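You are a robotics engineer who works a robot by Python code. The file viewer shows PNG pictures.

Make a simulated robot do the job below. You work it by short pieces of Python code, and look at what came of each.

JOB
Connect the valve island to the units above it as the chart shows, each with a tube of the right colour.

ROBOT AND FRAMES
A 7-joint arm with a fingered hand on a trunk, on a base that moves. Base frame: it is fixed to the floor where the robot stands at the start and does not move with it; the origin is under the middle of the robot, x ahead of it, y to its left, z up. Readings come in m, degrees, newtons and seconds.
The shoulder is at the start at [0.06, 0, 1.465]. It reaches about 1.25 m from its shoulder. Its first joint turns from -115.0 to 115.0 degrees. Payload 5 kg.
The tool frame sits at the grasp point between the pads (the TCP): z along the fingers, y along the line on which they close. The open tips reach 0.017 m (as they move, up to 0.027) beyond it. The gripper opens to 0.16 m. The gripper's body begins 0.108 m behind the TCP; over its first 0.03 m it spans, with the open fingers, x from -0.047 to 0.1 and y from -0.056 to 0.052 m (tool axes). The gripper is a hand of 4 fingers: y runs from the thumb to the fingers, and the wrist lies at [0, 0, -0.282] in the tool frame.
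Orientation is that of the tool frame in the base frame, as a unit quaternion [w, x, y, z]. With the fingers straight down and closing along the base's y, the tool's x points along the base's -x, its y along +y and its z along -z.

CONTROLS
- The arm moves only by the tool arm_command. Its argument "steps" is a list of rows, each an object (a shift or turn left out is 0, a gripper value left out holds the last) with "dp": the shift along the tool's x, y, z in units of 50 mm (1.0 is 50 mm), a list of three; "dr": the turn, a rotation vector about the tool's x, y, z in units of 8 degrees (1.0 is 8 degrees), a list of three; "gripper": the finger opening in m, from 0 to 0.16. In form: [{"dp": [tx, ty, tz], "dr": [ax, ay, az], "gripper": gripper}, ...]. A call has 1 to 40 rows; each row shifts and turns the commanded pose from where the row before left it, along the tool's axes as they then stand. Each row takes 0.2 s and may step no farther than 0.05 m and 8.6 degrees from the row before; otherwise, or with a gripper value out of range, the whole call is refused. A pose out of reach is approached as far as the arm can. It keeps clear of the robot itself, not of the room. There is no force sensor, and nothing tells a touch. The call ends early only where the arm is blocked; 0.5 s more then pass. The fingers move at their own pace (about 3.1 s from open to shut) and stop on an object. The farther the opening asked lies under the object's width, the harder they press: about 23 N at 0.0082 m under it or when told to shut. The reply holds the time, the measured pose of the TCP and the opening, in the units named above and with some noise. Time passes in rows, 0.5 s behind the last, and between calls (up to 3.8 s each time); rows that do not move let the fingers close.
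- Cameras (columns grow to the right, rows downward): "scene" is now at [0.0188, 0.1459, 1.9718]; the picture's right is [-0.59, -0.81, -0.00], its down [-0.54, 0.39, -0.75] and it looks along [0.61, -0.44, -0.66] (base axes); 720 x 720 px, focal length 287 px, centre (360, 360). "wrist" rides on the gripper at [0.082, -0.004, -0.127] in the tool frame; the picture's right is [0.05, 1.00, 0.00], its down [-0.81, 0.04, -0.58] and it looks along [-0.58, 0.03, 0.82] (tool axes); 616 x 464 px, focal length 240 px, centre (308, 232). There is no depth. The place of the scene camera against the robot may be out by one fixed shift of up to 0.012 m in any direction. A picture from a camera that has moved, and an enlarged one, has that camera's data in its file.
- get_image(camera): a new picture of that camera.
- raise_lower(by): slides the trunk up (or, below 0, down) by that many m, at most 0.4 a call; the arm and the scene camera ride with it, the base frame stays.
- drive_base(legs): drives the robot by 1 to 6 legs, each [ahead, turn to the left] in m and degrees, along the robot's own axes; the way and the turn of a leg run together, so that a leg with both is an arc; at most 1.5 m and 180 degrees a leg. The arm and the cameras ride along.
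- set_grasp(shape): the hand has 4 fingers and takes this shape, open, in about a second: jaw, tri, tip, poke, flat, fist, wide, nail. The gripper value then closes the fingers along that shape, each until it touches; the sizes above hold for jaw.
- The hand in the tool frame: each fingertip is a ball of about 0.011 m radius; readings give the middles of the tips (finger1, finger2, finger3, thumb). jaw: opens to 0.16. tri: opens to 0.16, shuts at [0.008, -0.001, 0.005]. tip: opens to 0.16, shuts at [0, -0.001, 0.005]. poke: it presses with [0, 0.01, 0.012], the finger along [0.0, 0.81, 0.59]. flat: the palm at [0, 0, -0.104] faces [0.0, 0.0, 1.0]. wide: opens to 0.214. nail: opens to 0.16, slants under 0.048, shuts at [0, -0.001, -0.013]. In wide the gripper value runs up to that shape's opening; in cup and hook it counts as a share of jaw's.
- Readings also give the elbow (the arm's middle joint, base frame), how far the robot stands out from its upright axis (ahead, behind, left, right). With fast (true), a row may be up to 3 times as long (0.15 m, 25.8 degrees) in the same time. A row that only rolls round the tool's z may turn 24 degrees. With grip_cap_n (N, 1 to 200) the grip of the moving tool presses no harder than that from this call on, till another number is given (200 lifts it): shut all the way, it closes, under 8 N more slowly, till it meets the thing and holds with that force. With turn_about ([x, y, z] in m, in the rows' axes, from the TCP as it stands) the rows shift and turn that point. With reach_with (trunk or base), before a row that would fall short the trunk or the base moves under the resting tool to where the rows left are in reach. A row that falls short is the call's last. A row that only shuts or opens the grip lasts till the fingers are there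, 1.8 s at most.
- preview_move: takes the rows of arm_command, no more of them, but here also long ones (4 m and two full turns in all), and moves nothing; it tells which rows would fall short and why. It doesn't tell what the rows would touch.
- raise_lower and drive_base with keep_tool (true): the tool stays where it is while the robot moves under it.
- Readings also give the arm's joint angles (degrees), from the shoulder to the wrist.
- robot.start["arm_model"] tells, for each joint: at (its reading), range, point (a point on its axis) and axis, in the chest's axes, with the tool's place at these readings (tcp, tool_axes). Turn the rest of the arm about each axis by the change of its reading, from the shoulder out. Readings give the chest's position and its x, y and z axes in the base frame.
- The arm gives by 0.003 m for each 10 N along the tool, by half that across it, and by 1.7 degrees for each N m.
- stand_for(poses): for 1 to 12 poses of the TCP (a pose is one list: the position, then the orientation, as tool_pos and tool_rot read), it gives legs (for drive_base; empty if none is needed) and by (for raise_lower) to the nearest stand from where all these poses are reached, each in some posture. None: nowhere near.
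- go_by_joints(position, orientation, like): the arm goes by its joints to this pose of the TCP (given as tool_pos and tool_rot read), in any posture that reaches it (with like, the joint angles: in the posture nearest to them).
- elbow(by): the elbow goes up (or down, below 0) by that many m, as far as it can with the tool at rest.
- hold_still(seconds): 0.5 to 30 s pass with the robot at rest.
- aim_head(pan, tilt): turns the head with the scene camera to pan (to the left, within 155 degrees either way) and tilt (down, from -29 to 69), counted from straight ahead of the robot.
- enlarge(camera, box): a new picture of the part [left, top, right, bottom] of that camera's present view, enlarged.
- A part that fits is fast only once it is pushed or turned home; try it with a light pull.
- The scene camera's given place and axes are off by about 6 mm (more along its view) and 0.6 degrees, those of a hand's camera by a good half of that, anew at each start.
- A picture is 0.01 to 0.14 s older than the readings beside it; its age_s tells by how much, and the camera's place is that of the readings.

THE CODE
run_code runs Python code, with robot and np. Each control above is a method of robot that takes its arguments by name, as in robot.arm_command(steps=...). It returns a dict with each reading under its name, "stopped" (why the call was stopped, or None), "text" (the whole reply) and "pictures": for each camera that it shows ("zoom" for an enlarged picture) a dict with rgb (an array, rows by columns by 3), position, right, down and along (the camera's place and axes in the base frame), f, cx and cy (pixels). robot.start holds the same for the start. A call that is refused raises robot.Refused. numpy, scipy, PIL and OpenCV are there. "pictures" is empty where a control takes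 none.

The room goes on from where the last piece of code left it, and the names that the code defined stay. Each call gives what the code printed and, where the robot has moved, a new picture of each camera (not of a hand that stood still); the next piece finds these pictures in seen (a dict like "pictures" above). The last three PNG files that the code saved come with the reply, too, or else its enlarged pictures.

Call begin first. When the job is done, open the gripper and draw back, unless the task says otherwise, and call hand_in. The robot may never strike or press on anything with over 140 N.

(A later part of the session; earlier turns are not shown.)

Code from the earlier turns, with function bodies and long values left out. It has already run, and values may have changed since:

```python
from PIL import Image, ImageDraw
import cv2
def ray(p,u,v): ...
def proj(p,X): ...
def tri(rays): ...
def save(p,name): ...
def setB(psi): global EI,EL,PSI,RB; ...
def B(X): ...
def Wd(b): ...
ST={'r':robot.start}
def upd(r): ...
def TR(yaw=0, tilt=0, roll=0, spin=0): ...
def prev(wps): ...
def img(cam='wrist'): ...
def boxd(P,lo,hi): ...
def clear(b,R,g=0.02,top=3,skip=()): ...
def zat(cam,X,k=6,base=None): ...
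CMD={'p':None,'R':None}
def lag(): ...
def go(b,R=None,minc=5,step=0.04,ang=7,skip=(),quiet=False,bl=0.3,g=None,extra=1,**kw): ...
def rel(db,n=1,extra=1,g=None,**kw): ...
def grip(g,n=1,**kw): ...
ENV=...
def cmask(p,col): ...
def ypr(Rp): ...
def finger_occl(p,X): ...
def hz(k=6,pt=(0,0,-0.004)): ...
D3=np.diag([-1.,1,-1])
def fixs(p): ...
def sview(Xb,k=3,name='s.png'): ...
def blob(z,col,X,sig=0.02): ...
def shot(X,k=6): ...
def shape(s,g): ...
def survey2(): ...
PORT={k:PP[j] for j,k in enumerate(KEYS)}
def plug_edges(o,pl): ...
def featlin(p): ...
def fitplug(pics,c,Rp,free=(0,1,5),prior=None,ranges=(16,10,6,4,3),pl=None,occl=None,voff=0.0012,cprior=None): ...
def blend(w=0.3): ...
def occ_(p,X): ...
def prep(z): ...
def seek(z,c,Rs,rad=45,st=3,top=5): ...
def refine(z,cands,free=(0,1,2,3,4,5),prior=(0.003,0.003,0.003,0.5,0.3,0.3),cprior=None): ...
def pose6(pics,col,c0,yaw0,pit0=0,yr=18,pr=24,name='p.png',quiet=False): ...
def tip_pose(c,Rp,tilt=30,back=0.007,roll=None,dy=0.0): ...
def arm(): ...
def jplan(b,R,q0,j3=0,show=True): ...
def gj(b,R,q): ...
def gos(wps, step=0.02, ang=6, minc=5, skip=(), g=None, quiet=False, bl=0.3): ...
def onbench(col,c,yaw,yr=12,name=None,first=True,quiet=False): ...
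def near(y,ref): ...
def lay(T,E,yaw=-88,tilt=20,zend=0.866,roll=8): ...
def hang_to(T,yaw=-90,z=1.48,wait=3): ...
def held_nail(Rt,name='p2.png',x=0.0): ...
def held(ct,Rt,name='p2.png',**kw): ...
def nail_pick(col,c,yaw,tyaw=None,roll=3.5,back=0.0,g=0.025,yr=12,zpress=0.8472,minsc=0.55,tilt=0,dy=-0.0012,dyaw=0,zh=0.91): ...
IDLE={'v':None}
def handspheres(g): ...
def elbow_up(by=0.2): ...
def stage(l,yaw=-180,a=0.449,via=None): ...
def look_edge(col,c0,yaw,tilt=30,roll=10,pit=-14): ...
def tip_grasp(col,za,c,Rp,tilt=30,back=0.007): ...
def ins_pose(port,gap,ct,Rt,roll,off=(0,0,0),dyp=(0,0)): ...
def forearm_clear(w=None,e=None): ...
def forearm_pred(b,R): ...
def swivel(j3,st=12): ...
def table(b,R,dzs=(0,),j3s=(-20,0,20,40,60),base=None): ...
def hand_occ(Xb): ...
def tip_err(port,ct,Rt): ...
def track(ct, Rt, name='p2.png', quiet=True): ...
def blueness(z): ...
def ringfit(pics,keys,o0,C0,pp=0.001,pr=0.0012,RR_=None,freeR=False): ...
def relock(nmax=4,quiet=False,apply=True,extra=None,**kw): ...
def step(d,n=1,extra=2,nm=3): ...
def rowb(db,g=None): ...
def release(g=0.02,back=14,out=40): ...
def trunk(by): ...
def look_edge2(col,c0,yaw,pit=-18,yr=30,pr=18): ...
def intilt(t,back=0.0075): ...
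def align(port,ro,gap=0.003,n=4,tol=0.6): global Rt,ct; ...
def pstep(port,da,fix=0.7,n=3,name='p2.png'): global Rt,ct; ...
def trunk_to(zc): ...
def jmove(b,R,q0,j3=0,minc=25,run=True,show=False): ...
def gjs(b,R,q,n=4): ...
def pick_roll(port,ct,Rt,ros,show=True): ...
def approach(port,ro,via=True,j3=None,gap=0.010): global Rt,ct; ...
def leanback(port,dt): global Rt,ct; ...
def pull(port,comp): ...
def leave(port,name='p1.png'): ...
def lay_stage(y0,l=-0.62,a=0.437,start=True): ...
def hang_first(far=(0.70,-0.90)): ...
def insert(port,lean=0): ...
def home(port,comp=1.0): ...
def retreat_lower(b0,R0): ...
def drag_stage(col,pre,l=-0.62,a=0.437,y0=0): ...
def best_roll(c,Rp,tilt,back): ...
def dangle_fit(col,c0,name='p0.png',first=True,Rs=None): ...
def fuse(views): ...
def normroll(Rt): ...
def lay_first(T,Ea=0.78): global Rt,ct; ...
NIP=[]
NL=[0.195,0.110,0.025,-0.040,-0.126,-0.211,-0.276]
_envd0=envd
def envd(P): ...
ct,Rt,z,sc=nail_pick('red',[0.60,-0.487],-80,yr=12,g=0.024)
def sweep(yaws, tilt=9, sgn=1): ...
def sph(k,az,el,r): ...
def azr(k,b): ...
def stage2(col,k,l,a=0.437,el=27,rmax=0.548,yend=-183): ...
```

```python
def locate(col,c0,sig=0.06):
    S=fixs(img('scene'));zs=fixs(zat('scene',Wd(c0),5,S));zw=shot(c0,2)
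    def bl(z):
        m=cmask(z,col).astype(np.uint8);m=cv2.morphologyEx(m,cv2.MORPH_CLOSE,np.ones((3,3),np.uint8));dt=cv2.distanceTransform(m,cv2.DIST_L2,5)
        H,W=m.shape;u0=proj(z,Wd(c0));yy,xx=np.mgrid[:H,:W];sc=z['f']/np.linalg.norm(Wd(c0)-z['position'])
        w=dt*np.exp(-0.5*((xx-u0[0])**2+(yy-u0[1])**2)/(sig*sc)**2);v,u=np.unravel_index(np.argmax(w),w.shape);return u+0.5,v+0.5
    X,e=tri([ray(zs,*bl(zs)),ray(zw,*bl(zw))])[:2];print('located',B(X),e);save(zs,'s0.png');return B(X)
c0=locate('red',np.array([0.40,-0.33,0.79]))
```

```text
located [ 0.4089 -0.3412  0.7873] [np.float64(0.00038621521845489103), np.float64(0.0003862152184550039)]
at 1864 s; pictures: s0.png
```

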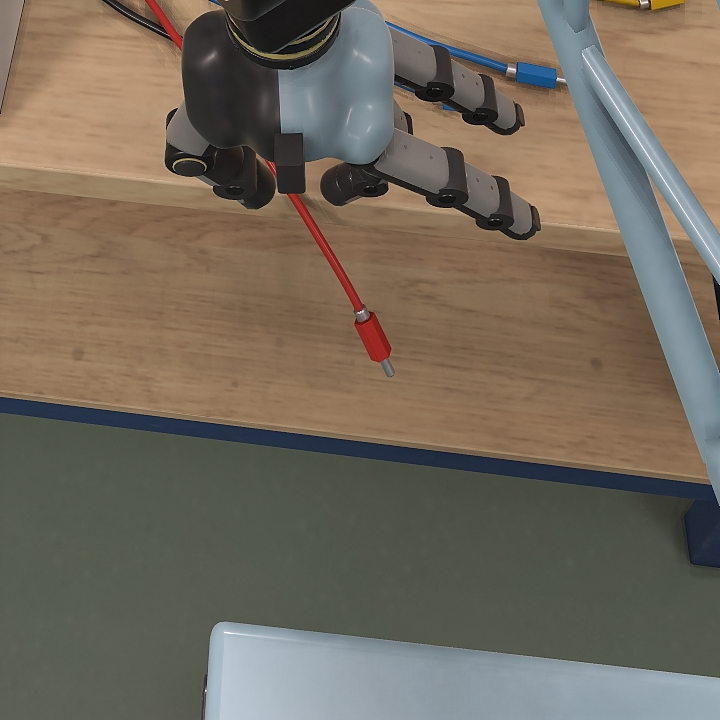

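```python
trunk_to(1.45)
R=TR(-150,-10,5);zt=B(R[:,2])
go([0.42,-0.34,0.93],R,quiet=True)
go(c0+[0,0,0.005]-0.085*zt,R,quiet=True);upd(robot.hold_still(seconds=0.5))
za=shot(c0);c,Rp,s=pose6([za],'red',c0,-140,-50,yr=18,pr=18,name='p0.png')
IDLE['v']=[np.array([0.125,-0.0145]),np.array([0.094,0.0045])]
for ro in range(-12,72,12):
    b,R=tip_pose(c,Rp,33,0.007,ro);print(ro,clear(b,R,0.026,2),np.round(B(Wd(b)+R@[0,0,-0.282]),2))
IDLE['v']=None;arm()
```

```text
trunk None chest z 1.450 lag [ 0.1  0.9 -1.1]
J [-36.2, 59.3, -5.8, 127.1, -10.5, -4.0, 129.9] elbow [ 0.4311 -0.2193  1.6681]
  view [ 0.4152 -0.3336  0.7919] [-137.5  -42.6   16.1] score 0.86
pose [ 0.4152 -0.3336  0.7919] [-137.5  -42.6   16.1]
-12 [('f1/bench', -28.5), ('f3/bench', -17.8)] [ 0.42 -0.4   1.08]
0 [('f1/bench', -29.8), ('f3/bench', -11.9)] [ 0.38 -0.36  1.08]
12 [('f1/bench', -25.2), ('f3/bench', 4.9)] [ 0.35 -0.32  1.08]
24 [('f1/bench', -18.1), ('f3/bench', 26.3)] [ 0.33 -0.28  1.06]
36 [('f1/bench', -3.8), ('f2/bench', 40.0)] [ 0.31 -0.24  1.05]
48 [('f1/bench', 14.1), ('f2/bench', 44.2)] [ 0.3  -0.19  1.02]
60 [('f1/bench', 33.7), ('f2/bench', 48.5)] [ 0.3  -0.15  0.99]
J [-45.7, 72.3, -14.9, 138.0, -10.9, -38.9, 111.9] elbow [ 0.4097 -0.142   1.564 ]
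at 1870 s; pictures: scene, wrist, p0.png
```

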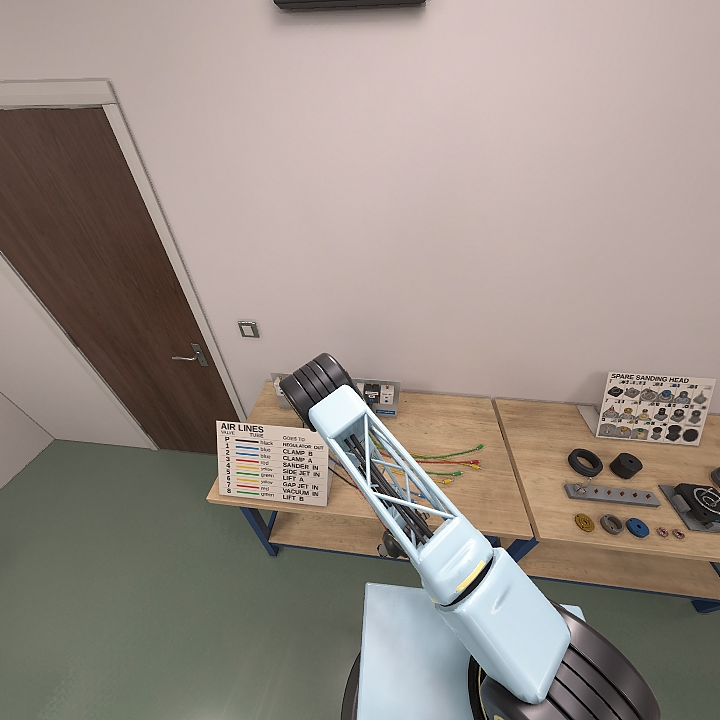

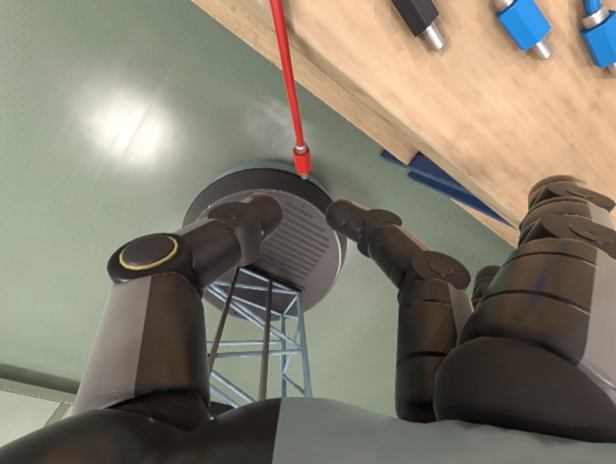

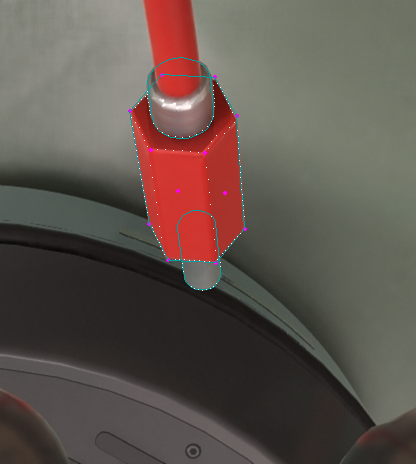

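```python
def best_roll(c,Rp,tilt,back):
    r=ypr(Rp)[2];opts=[]
    IDLE['v']=[np.array([0.125,-0.0145]),np.array([0.094,0.0045])]
    try:
        for ro in range(-36,67,3):
            b,R=tip_pose(c,Rp,tilt,back,ro);cl=clear(b,R,0.026,1)[0][1]
            off=abs((ro-r)%60-30)
            if cl>3: opts.append((off+0.1*abs(ro-10),ro,cl,off))
    finally: IDLE['v']=None
    if not opts: raise Exception('no roll clears')
    o=min(opts)
    if o[3]>20: raise Exception('flats not reachable %s'%(o,))
    return o[1]
ro=best_roll(c,Rp,31,0.007);b,R=tip_pose(c,Rp,31,0.007,ro);zt=B(R[:,2])
print(ro,prev([(Wd(b-0.07*zt),R),(Wd(b),R)])[:200])
go(b-0.07*zt,R,step=0.02,ang=5)
ct,Rt,z,sc=tip_grasp('red',za,c,Rp,tilt=31,back=0.007)
arm()
```

```text
45 every row is in reach
fingertips at the last pose, as now bent (base frame): [[0.318, -0.525, 0.885], [0.307, -0.452, 0.806], [0.261, -0.529, 0.866], [0.312, -0.41, 0.783]]
at [ 0.3861 -0.299   0.8569] lag [ 0.3  0.1 -0.1] [ 0.26 -0.03 -0.04] J [-88.1, 83.8, -25.6, 125.1, 39.2, -6.5, 118.2] clr ('f1/bench', 53.9)
plug [ 0.4169 -0.3349  0.7949] [-137.4  -42.9   17. ] score 0.83 roll 45
before closing [-7.  -0.2 -0.3] score 0.80
opening 0.0111 0.0106
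held rel [ -1.7 -30.4  25.6] pinch in plug [-7.   0.2 -0.8] world [ 0.4162 -0.3341  0.8299] [-139.4  -43.5   70. ] score 0.74
J [-81.1, 85.8, -24.6, 124.0, 37.4, -11.5, 115.7] elbow [0.1549 0.0045 1.4462]
at 1878 s; pictures: scene, wrist, p0.png, p1.png, p2.png
```

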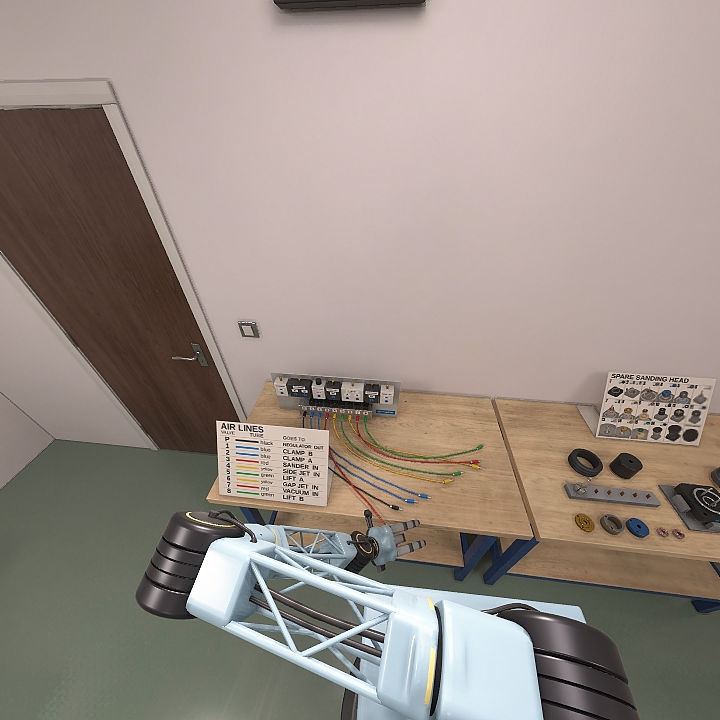

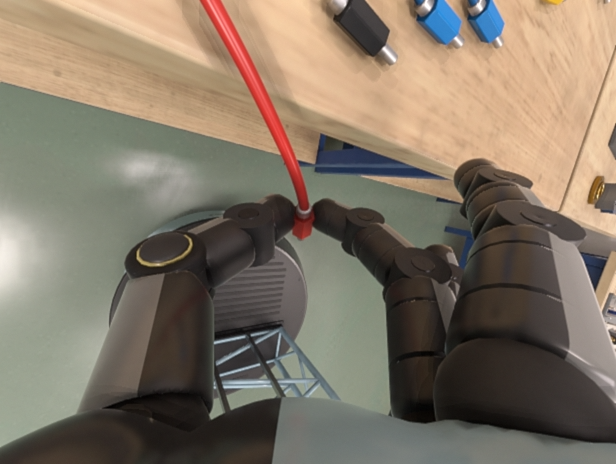

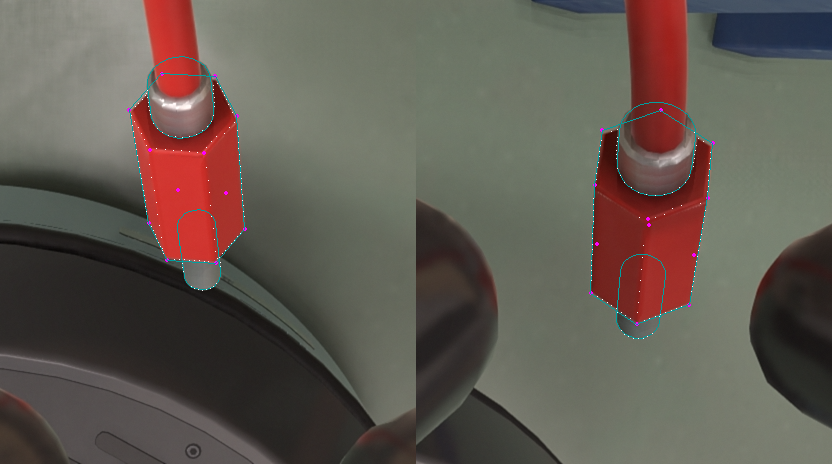

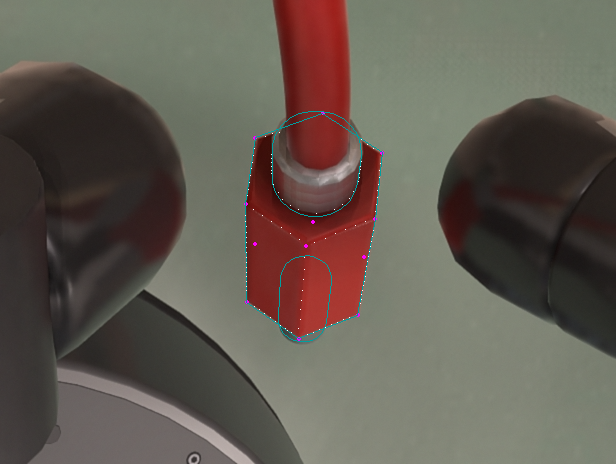

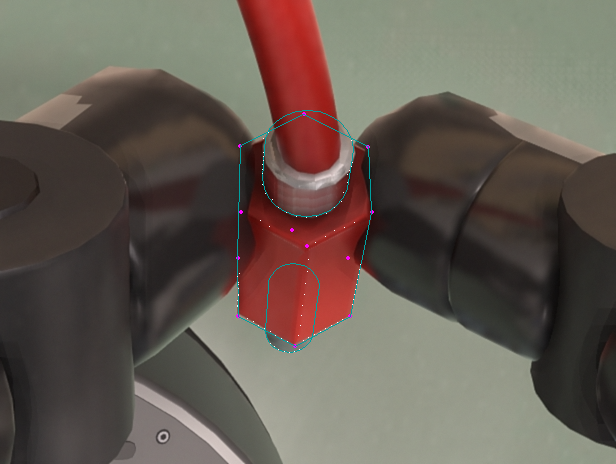

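```python
gos([([0.425,-0.335,0.88],TR(-168,-8,22)),([0.45,-0.325,0.96],TR(-160,0,8)),([0.50,-0.31,1.08],TR(-145,10,0))],step=0.012,ang=4)
print(azr('3',B(CMD['p'])),forearm_clear());arm()
```

```text
at [ 0.5  -0.31  1.08] lag [-0.9 -0.6  0.5] [-0.06 -0.02  0.04] J [-21.9, 41.6, 0.6, 124.8, -5.8, 23.5, 84.0] elbow z 1.80 clr ('f1/bench', 40.0)
(np.float64(40.19801580180468), np.float64(0.5092154003303838)) ('chart', 298.6)
J [-21.9, 41.6, 0.6, 124.8, -5.8, 23.5, 84.0] elbow [ 0.3985 -0.3467  1.7973]
at 1883 s; pictures: scene, wrist
```

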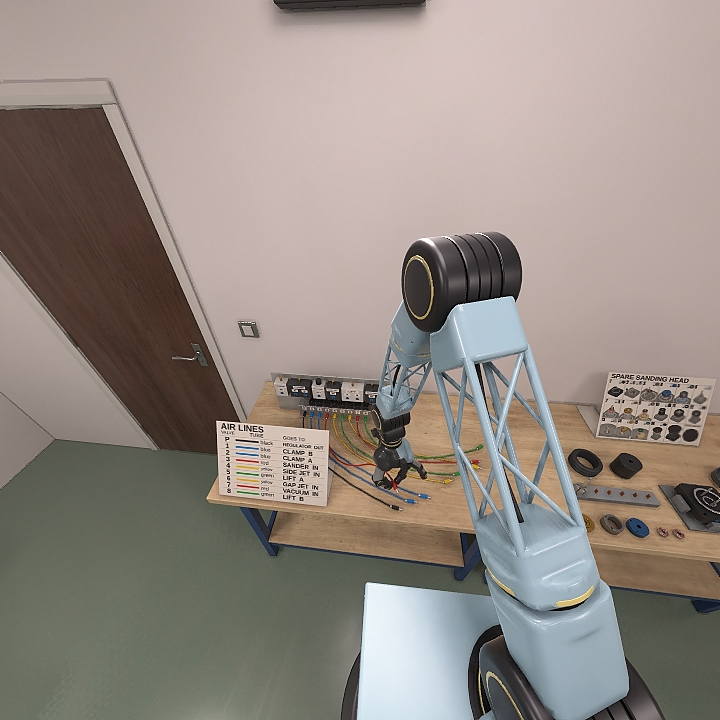

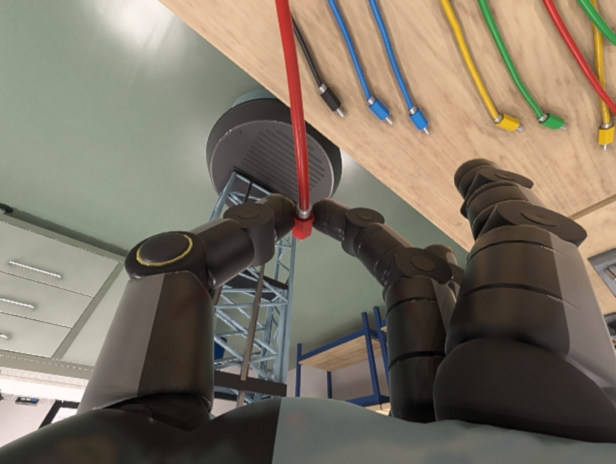

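```python
gos([([0.60,-0.28,1.23],TR(-115,30,0)),([0.72,-0.20,1.31],TR(-65,38,0)),([0.79,-0.07,1.33],TR(-10,36,0))],step=0.015,ang=5)
ct,Rt,z,sc=held(ct,Rt,'p2.png',pr=6,yr=4,rr=(-10,0,10),rad=30)
z=sview([0.8,-0.05,1.1],2.5,'s0.png')
trunk_to(1.15)
for ro in (25,35,45):
    b,R=ins_pose('SAN',0.01,ct,Rt,ro);print(ro,clear(b,R,0.012,2),forearm_pred(b,R))
print(pick_roll('SAN',ct,Rt,range(20,50,5)))
```

```text
at [ 0.79 -0.07  1.33] lag [-0.3  0.8  0.1] [ 0.18 -0.22 -0.  ] J [-28.0, 37.7, 13.7, 93.4, -61.0, 40.0, 3.7] elbow z 1.82 clr ('cam/chart', 151.9)
held rel [ -2.  -28.7  25.3] pinch in plug [-6.4 -0.1 -0.9] world [ 0.7985 -0.0728  1.3271] [-11.8   7.3  26.5] score 0.73
trunk None chest z 1.150 lag [0.1 0.1 0.8]
J [-22.4, 26.6, 23.5, 73.2, -43.3, 64.0, -23.9] elbow [ 0.2976 -0.3726  1.5781]
25 [('th/units', 30.3), ('f2/units', 31.4)] (('chart', 89.5), array([-28.,  57.,  27.,  61., -43.,  32., -18.]))
35 [('th/units', 30.3), ('f2/units', 31.4)] (('chart', 71.7), array([-25.,  55.,  27.,  68., -41.,  19., -15.]))
45 [('f3/units', 30.1), ('th/units', 30.3)] (('chart', 49.0), array([-22.,  55.,  27.,  73., -38.,   6., -15.]))
20 [('f3/units', 26.8), ('f3/panel', 38.9)] [('th/units', 32.3)]
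25 [('f3/units', 24.5), ('f3/panel', 36.3)] [('th/units', 32.3)]
30 [('f3/units', 22.7), ('f3/nip', 32.6)] [('th/units', 32.3)]
35 [('f3/units', 22.1), ('f3/nip', 29.7)] [('th/units', 32.3)]
40 [('f3/units', 21.0), ('f3/nip', 26.4)] [('th/units', 32.3)]
45 [('f3/units', 21.2), ('f3/nip', 22.9)] [('wrist/chart', 31.1)]
(20, 26.299999999999997)
at 1896 s; pictures: scene, wrist, p2.png, s0.png
```

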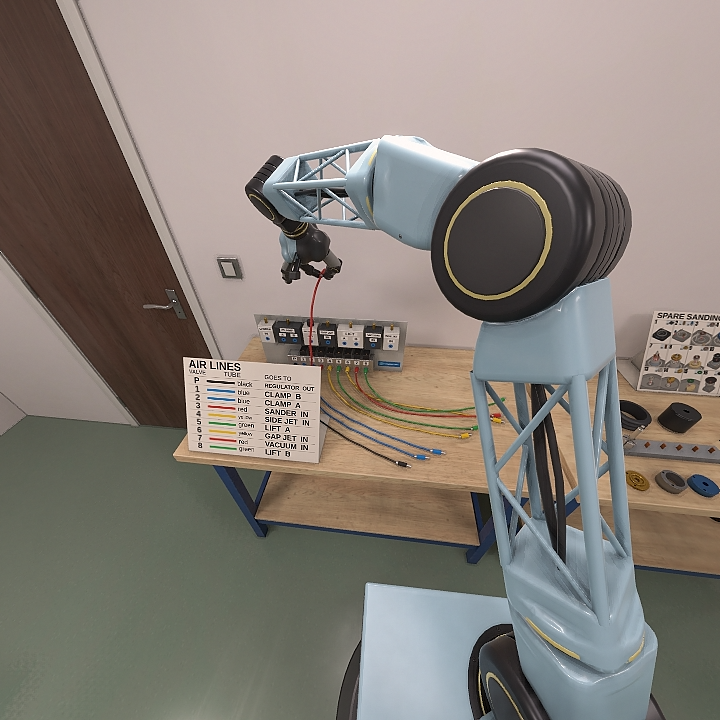

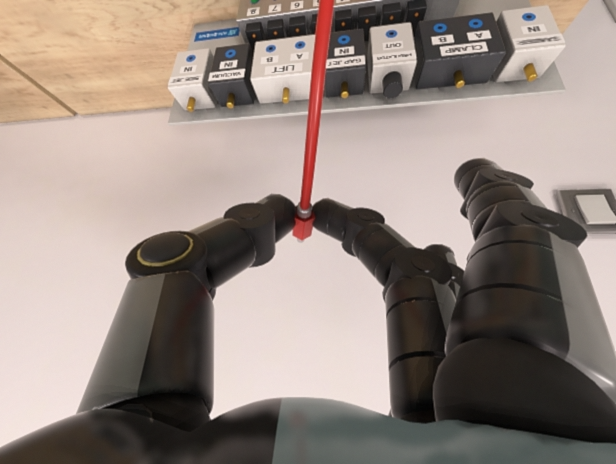

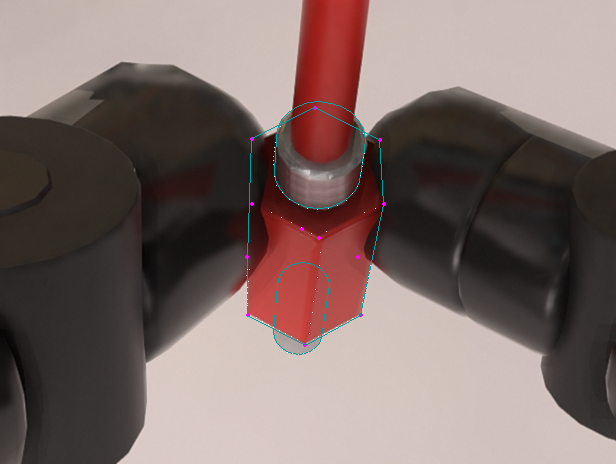

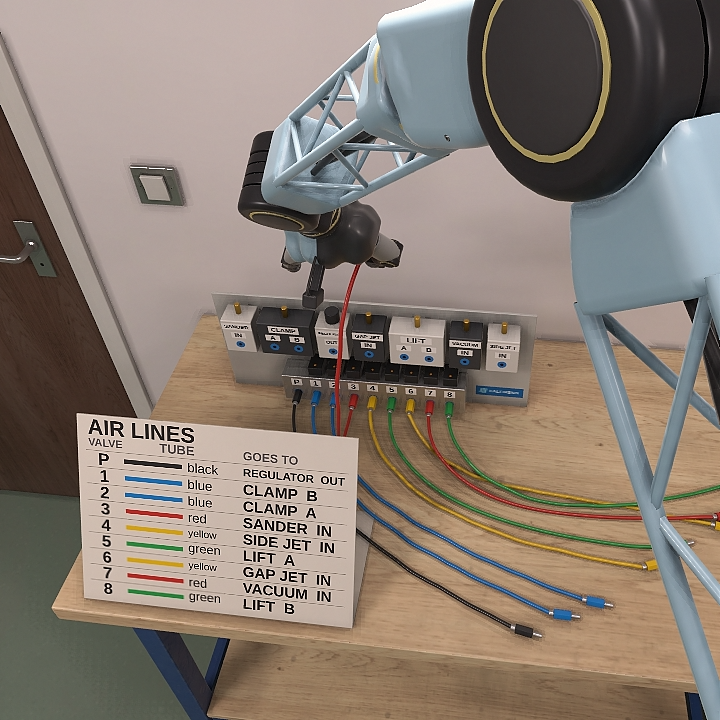

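```python
def approach2(port,ro,gap=0.010):
    global ct,Rt
    b,R=ins_pose(port,gap,ct,Rt,ro);t=-ypr(D3@Rt)[1]
    w1=np.array([0.805,b[1]-0.05,1.24]);w2=np.array([0.83,b[1]-0.015,1.10])
    print(forearm_pred(w2,R))
    gos([(w1,TR(0,t,ro*0.5)),(w2,R)],step=0.012,ang=4,minc=8)
    r=relock();ct,Rt,z,sc=held(ct,Rt,'p2.png',pr=3,yr=0,rr=(-10,0,10),rad=20)
    b,R=ins_pose(port,gap,ct,Rt,ro);fp=forearm_pred(b,R);print(forearm_clear(),fp)
    if fp[0][1]<12: raise Exception('forearm')
    go(b,R,step=0.010,bl=0,minc=5)
RO=30
approach2('SAN',RO)
ok=align('SAN',RO,n=5)
```

```text
(('chart', 153.3), array([-24.,  50.,  30.,  68., -40.,  30., -18.]))
at [0.83  0.179 1.1  ] lag [ 1.3  0.7 -0.8] [ 0.08  0.2  -0.01] J [-24.8, 49.3, 28.3, 67.6, -38.0, 29.4, -19.4] elbow z 1.45 clr ('cam/chart', 46.2)
rings {'SAN': 37, 'CA': 24, 'CB': 27, 'REG': 60} hand off by [ 0.1  0.1 -0.9] [ 0.02  0.09 -0.01] dR 0.07
held rel [ -2.3 -27.   23.5] pinch in plug [-7.  -0.1 -0.5] world [0.8397 0.1804 1.0947] [-1.1  1.2 53.7] score 0.78
('chart', 152.6) (('chart', 87.0), array([-26.,  57.,  28.,  64., -39.,  27., -21.]))
at [0.8476 0.1937 1.0181] lag [0.2 0.3 0.4] [-0.03 -0.51 -0.07] J [-26.1, 56.1, 26.8, 64.2, -38.8, 26.2, -20.4] clr ('th/units', 30.8)
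align SAN dev [-0.  -0.5  1.1] tip [-9.73 -0.55  1.19] [-0.3  0.3] rel [ -2.5 -27.1  22.7] sc 0.82 ('chart', 86.3)
align SAN dev [-0.1 -0.2  0.1] tip [-2.94 -0.08 -0.25] [-0.2 -0.1] rel [ -2.5 -27.1  23.2] sc 0.82 ('chart', 89.5)
at 1907 s; pictures: scene, wrist, p2.png
```

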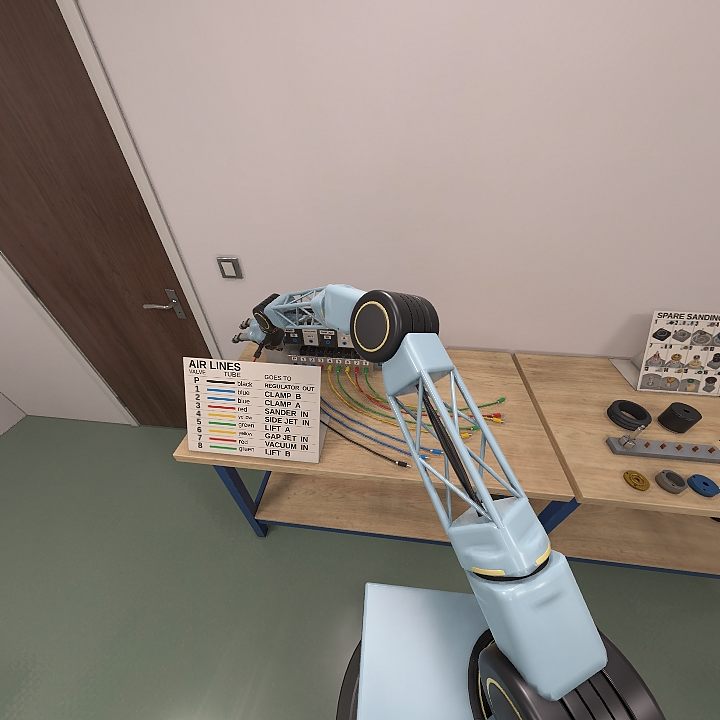

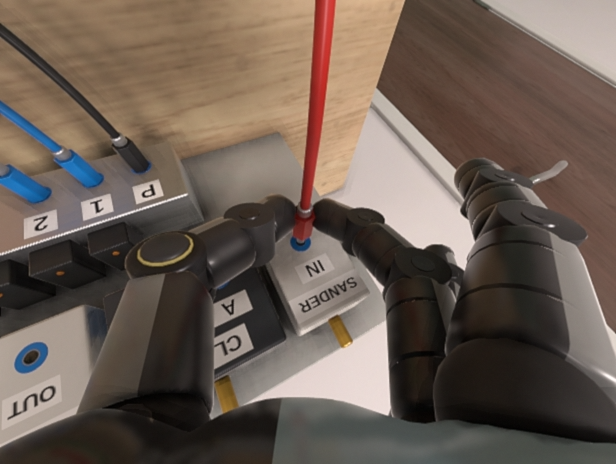

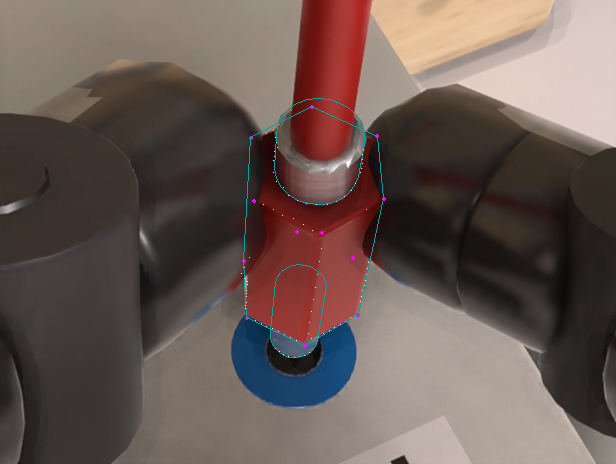

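```python
insert('SAN');print(lag())
b0,R0=leave('SAN','p1.png')
gos([(np.array([0.82,b0[1]-0.05,1.14]),R0),(np.array([0.80,b0[1]-0.12,1.25]),TR(0,20,15))],quiet=True,minc=8)
save(img('wrist'),'p0.png')
```

```text
push 7.1 dev [-0.3  0.5 -0.3] tip [ 3.79  0.33 -0.3 ] [-0.3 -0.1] rel [ -2.5 -26.9  23.3] pinch [-7.4 -0.1 -0.4] sc 0.80 op 0.0104
push 5.5 dev [-1.1  0.3  0.1] tip [ 7.84 -0.06 -0.04] [-1.1 -0.2] rel [ -3.4 -26.8  22.5] pinch [-7.1 -0.1 -0.4] sc 0.74 op 0.0104
push 3.0 dev [-1.4  0.3 -0.2] tip [ 9.29  0.01 -0.18] [-1.5 -0.2] rel [ -3.6 -26.4  22.5] pinch [-6.9 -0.2 -0.5] sc 0.74 op 0.0104
push 3.0 dev [-1.3  0.3 -0.7] tip [10.79  0.04 -0.33] [-2.1  0.7] rel [ -3.6 -25.3  22.5] pinch [-6.8 -0.2 -0.5] sc 0.75 op 0.0105
push 3.0 dev [ 1.2 -0.4  0.3] tip [14.73  0.02 -0.16] [-1.3  0.3] rel [ -3.1 -26.   23. ] pinch [-6.5 -0.2 -0.6] sc 0.73 op 0.0105
push 2.0 dev [-1.7  0.1  0. ] tip [14.96  0.02 -0.29] [-1.4  0.2] rel [ -3.3 -26.   23.1] pinch [-6.4 -0.2 -0.6] sc 0.73 op 0.0105
home True click True compression 4.3 [-0.0305, 0.0943, 0.005] [('th/units', 5.2), ('f2/units', 6.4)]
push -4.3 dev [ 3.3 -0.8  0. ] tip [13.84 -0.15  0.18] [-0.3  0.2] rel [ -2.4 -26.7  23.1] pinch [-6.2 -0.5 -0.8] sc 0.70 op 0.0104
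push -3.0 dev [ 2.6 -0.2  0.2] tip [13.16 -0.22  0.39] [ 0.1 -0. ] rel [ -2.2 -27.2  23.4] pinch [-5.9 -0.6 -1. ] sc 0.70 op 0.0103
pull: hand moved 1.4 of 7.3
LATCHED SAN
(array([ 0.6, -0.9, -1. ]), array([ 0.04, -0.09,  0.09]))
[[0.0297, 0.125, -0.0153], [-0.0005, 0.0203, 0.0072], [-0.0298, 0.1255, -0.0157], [-0.0004, -0.0219, 0.0045]] (array([-0.8, -0.3,  0.6]), array([ 0.07,  0.08, -0.1 ]))
rings {'SAN': 24, 'REG': 60, 'P': 33, '1': 25, '2': 28, '3': 32} hand off by [-1.6 -0.1  0.5] [ 0.14 -0.02 -0.02] dR 0.03
at 1922 s; pictures: scene, wrist, p2.png, p1.png, p0.png
```

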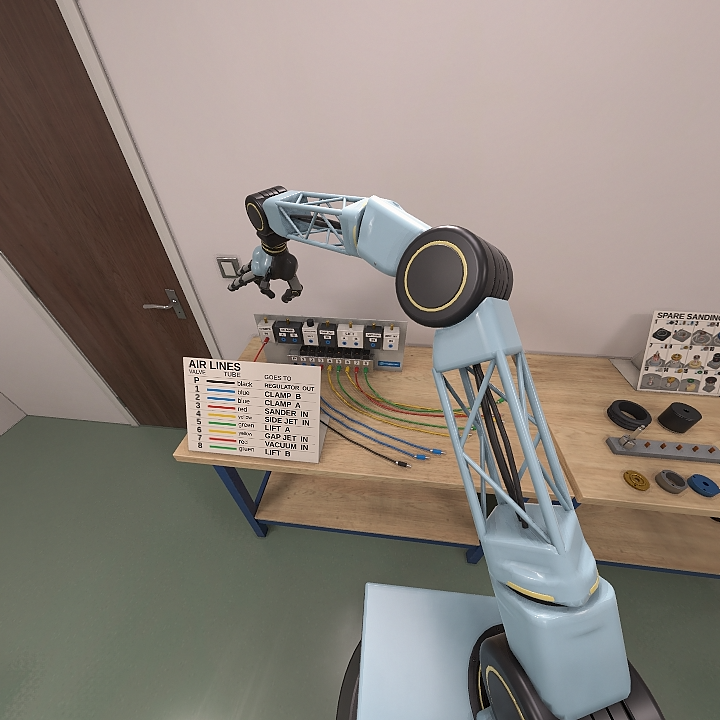

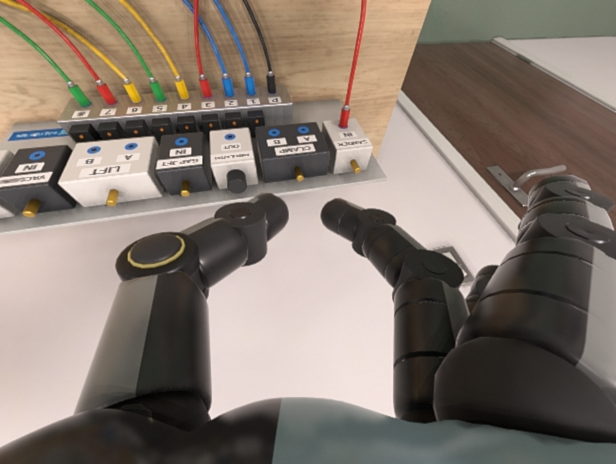

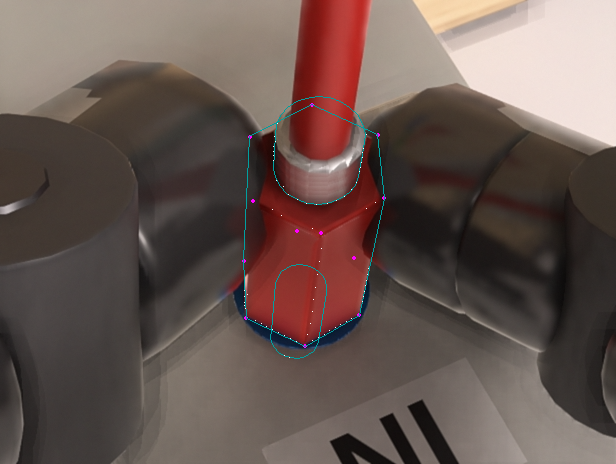

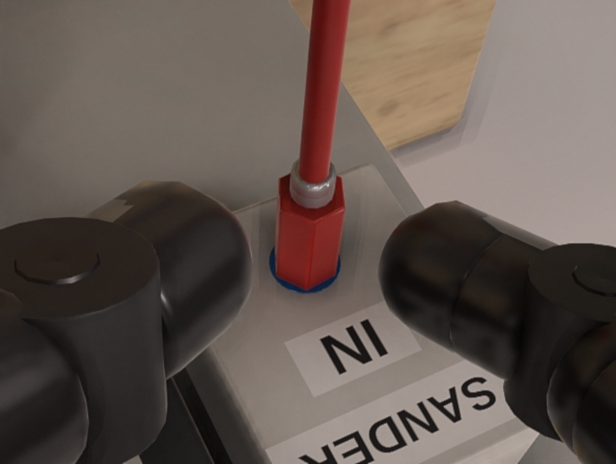

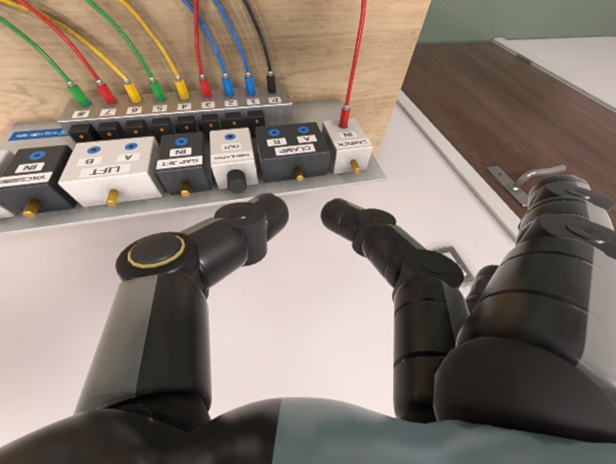

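```python
trunk_to(1.30)
gos([([0.78,-0.05,1.22],TR(0,0,0)),([0.72,-0.05,1.18],TR(45,-8,0))],step=0.02,quiet=True,minc=15)
save(img('wrist'),'p0.png');print(forearm_clear())
```

```text
trunk None chest z 1.301 lag [1.6 0.3 0.3]
J [-17.8, 45.8, 34.3, 71.3, -35.7, 46.9, -28.4] elbow [ 0.4208 -0.3408  1.6261]
('chart', 304.8)
at 1928 s; pictures: scene, wrist, p0.png
```

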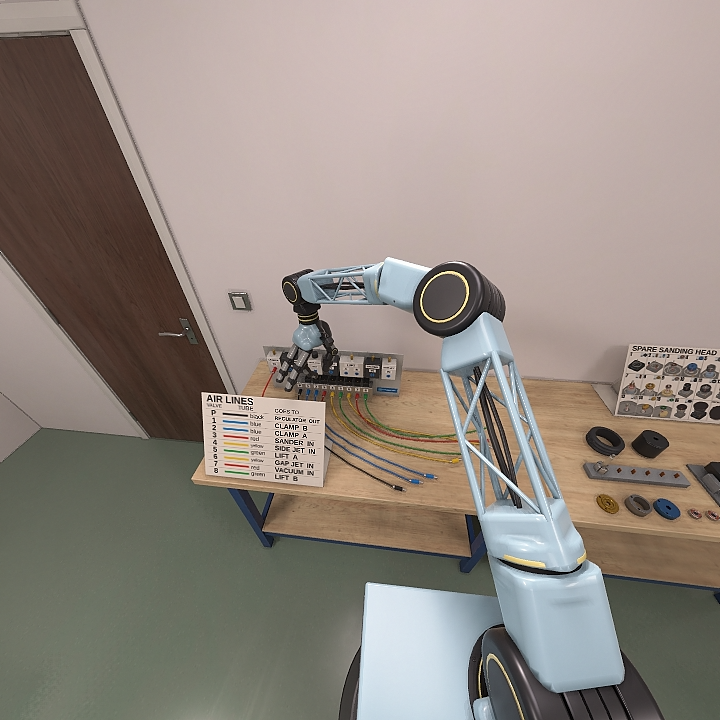

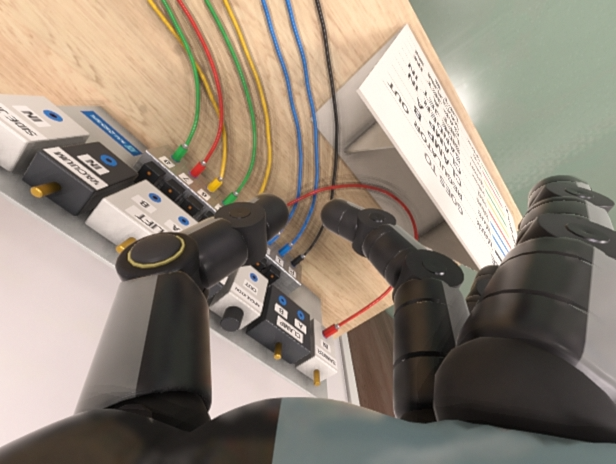

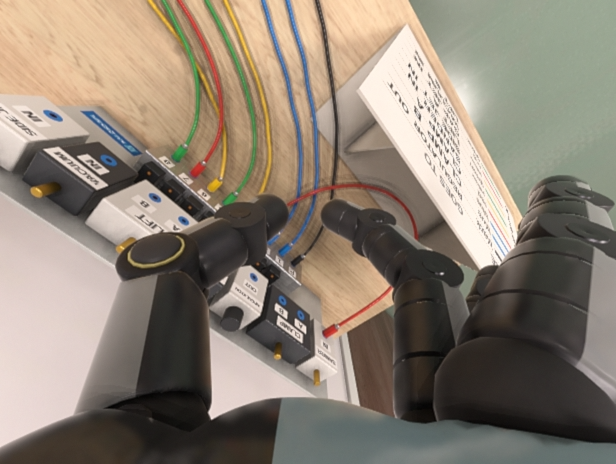

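```python
gos([([0.72,-0.25,1.18],TR(10,0,0)),([0.62,-0.42,1.02],TR(-60,0,0)),([0.57,-0.445,0.96],TR(-92,0,3.5))],step=0.025,ang=7,quiet=True,minc=15)
trunk_to(1.36)
ct,Rt,z,sc=nail_pick('blue',[0.57,-0.445],-92,yr=12,g=0.024)
sweep([-102,-114,-135])
```

```text
trunk None chest z 1.360 lag [0.4 0.1 0.3]
J [-3.0, 43.6, 1.2, 127.8, -12.5, 5.2, 19.1] elbow [ 0.4436 -0.4605  1.6922]
plug [ 0.5706 -0.4372  0.855 ] -96.4 score 0.83
plug [ 0.5712 -0.4357  0.855 ] -96.2 score 0.85
down lag [ 1.  -0.3  2.7] opening 0.0093 0.0034
held rel [-0.4  2.1 -4.3] pinch in plug [-4.1  2.4 -6.4] world [ 0.5693 -0.4393  0.8805] [-96.7   2.1  -0.8] score 0.60
at 1951 s; pictures: scene, wrist, p0.png, p2.png, p1.png
```

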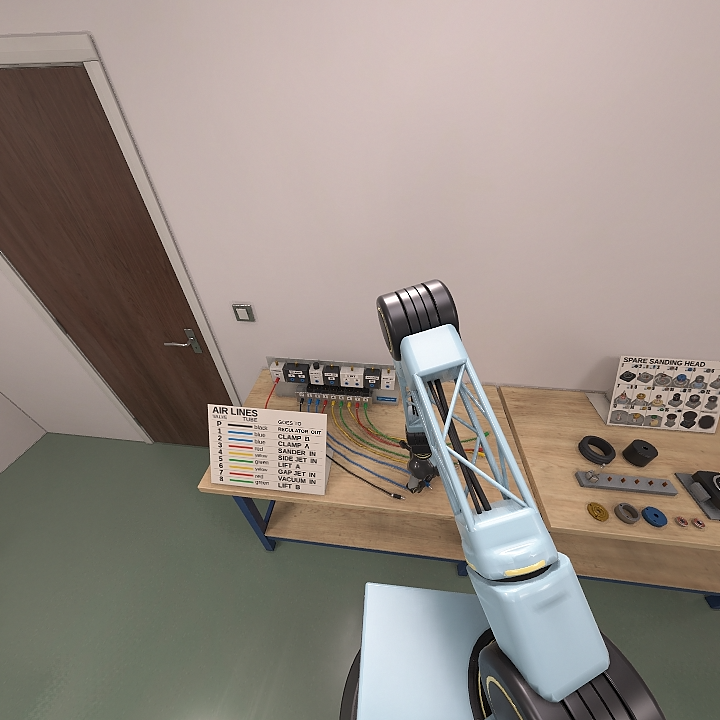

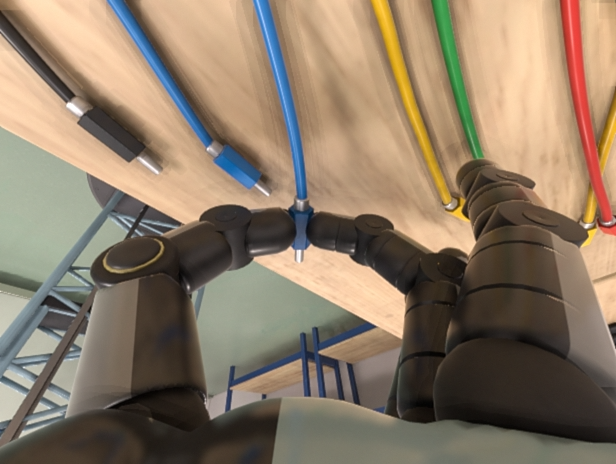

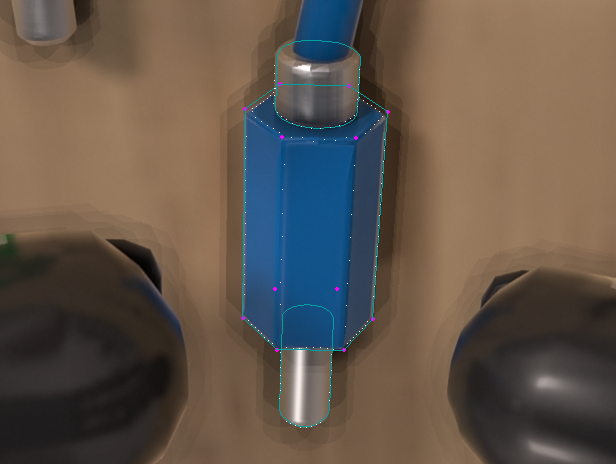

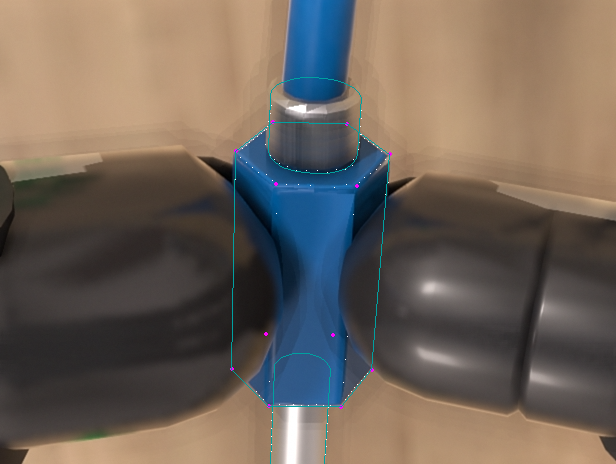

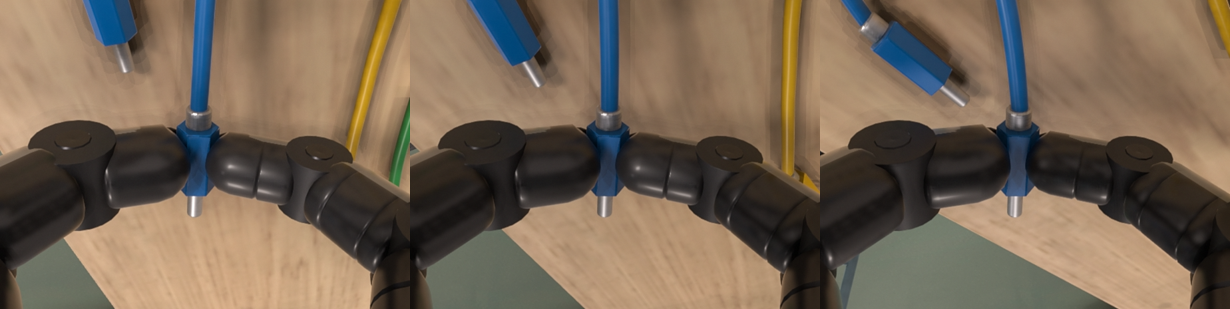

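```python
def edge_blob(z,col):
    m=cmask(z,col).astype(np.uint8);H,W=m.shape;yy,xx=np.mgrid[:H,:W]
    D=z['along'][None,None]+(xx[...,None]+0.5-z['cx'])/z['f']*z['right']+(yy[...,None]+0.5-z['cy'])/z['f']*z['down'];D=D@RB;o=B(z['position'])
    t=(0.848-o[2])/np.minimum(D[...,2],-1e-3);A=o[0]+t*D[...,0];m[(A>0.474)|(A<0.36)]=0
    m=cv2.morphologyEx(m,cv2.MORPH_CLOSE,np.ones((5,5),np.uint8));dt=cv2.distanceTransform(m,cv2.DIST_L2,5)
    v,u=np.unravel_index(np.argmax(dt),dt.shape);k=dt[v,u];n,lab=cv2.connectedComponents((dt>0.72*k).astype(np.uint8));ys,xs=np.nonzero(lab==lab[v,u])
    return xs.mean()+0.5,ys.mean()+0.5,k
def look_edge3(col,c0,yaw=-150):
    go([c0[0]+0.005,c0[1],0.94],TR(yaw-15,0,5),quiet=True)
    if ST['r']['shape']!='tip': shape('tip',0.026)
    upd(robot.hold_still(seconds=0.5))
    z1=shot(c0+[0,0,-0.01],2.5);u=edge_blob(z1,col);o,d=ray(z1,*u[:2]);dist=z1['f']*0.0068/u[2];c1=B(o+d*np.clip(dist,0.15,0.3));c1=B(o+d*(np.clip(c1[2],0.78,0.846)-o[2])/d[2]);print('rough',c1)
    pit=float(np.clip(-12-(0.845-c1[2])*600,-50,-12))
    R=TR(yaw,max(-10,20+pit),10);go(c1+[0,0,0.005]-0.09*B(R[:,2]),R,quiet=True);upd(robot.hold_still(seconds=0.5))
    z2=shot(c1,3);u2=edge_blob(z2,col);X,e=tri([ray(z1,*u[:2]),ray(z2,*u2[:2])])[:2];c2=B(X);print('triangulated',c2)
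    o,d=ray(z2,*u2[:2]);c2=B(o+d*(np.clip(0.5*(c2[2]+c1[2]),0.77,0.848)-o[2])/d[2])
    za=shot(c2);c,Rp,s=pose6([za],col,c2,yaw,pit-4,yr=30,pr=18,name='p0.png');return za,c,Rp,s
def stage2(col,k,l,a=0.437,el=25,rmax=0.548,yend=-168):
    az0,r0=azr(k,B(CMD['p']));az1,r1=azr(k,[a,l,0.858]);r0=min(r0,rmax);print('az',az0,az1,'r',r0,r1)
    y0=ypr(RB.T@CMD['R']@D3)[0];y0=near(y0,-130);rm=min((r0+r1)/2+0.01,rmax)
    wps=[(sph(k,az0,el*0.5,r0),TR(y0,15,3)),(sph(k,az0*0.9+az1*0.1,el,r0),TR(-180+az0*0.9,22,0)),(sph(k,(az0+az1)/2,el,r0),TR(-180+(az0+az1)/2*0.8,22,0)),
         (sph(k,az1,el*0.85,rm),TR(-180+az1*0.6,15,0)),(sph(k,az1,el*0.35,min(r1+0.01,rmax)),TR(0.5*(-180+az1*0.5+yend),8,5)),([a+0.002,l,0.895],TR(yend,0,11)),([a,l,0.858],TR(yend,0,12))]
    gos(wps,step=0.015,ang=5,minc=1)
    if np.linalg.norm(lag()[0])>5: raise Exception('lag')
    save(hz(1.5),'p1.png')
    grip(0.03,1,grip_cap_n=200);rel([0,0,0.07],n=3,extra=0)
    return look_edge3(col,np.array([a-0.002,l-0.01,0.84]),-180+az1*0.85)
za,c,Rp,s=stage2('blue','2',-0.31)
arm();print(forearm_clear())
```

```text
az 56.98143312256332 38.82646026934271 r 0.548 0.5461776942912093
at [ 0.437 -0.31   0.858] lag [-0.5  0.7  1.4] [0.15 0.09 0.03] J [-42.9, 57.6, -10.8, 130.3, 36.7, -2.6, 79.0] elbow z 1.59 clr ('f1/bench', 15.0)
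rough [ 0.4347 -0.3272  0.846 ]
triangulated [ 0.4298 -0.3301  0.8322]
  view [ 0.4338 -0.3271  0.8347] [-143.1  -23.7   10.6] score 0.86
pose [ 0.4338 -0.3271  0.8347] [-143.1  -23.7   10.6]
J [-49.6, 48.6, -19.1, 132.1, 25.9, 10.9, 68.8] elbow [ 0.3321 -0.1865  1.6615]
('chart', 232.6)
at 1972 s; pictures: scene, wrist, p1.png, p0.png
```

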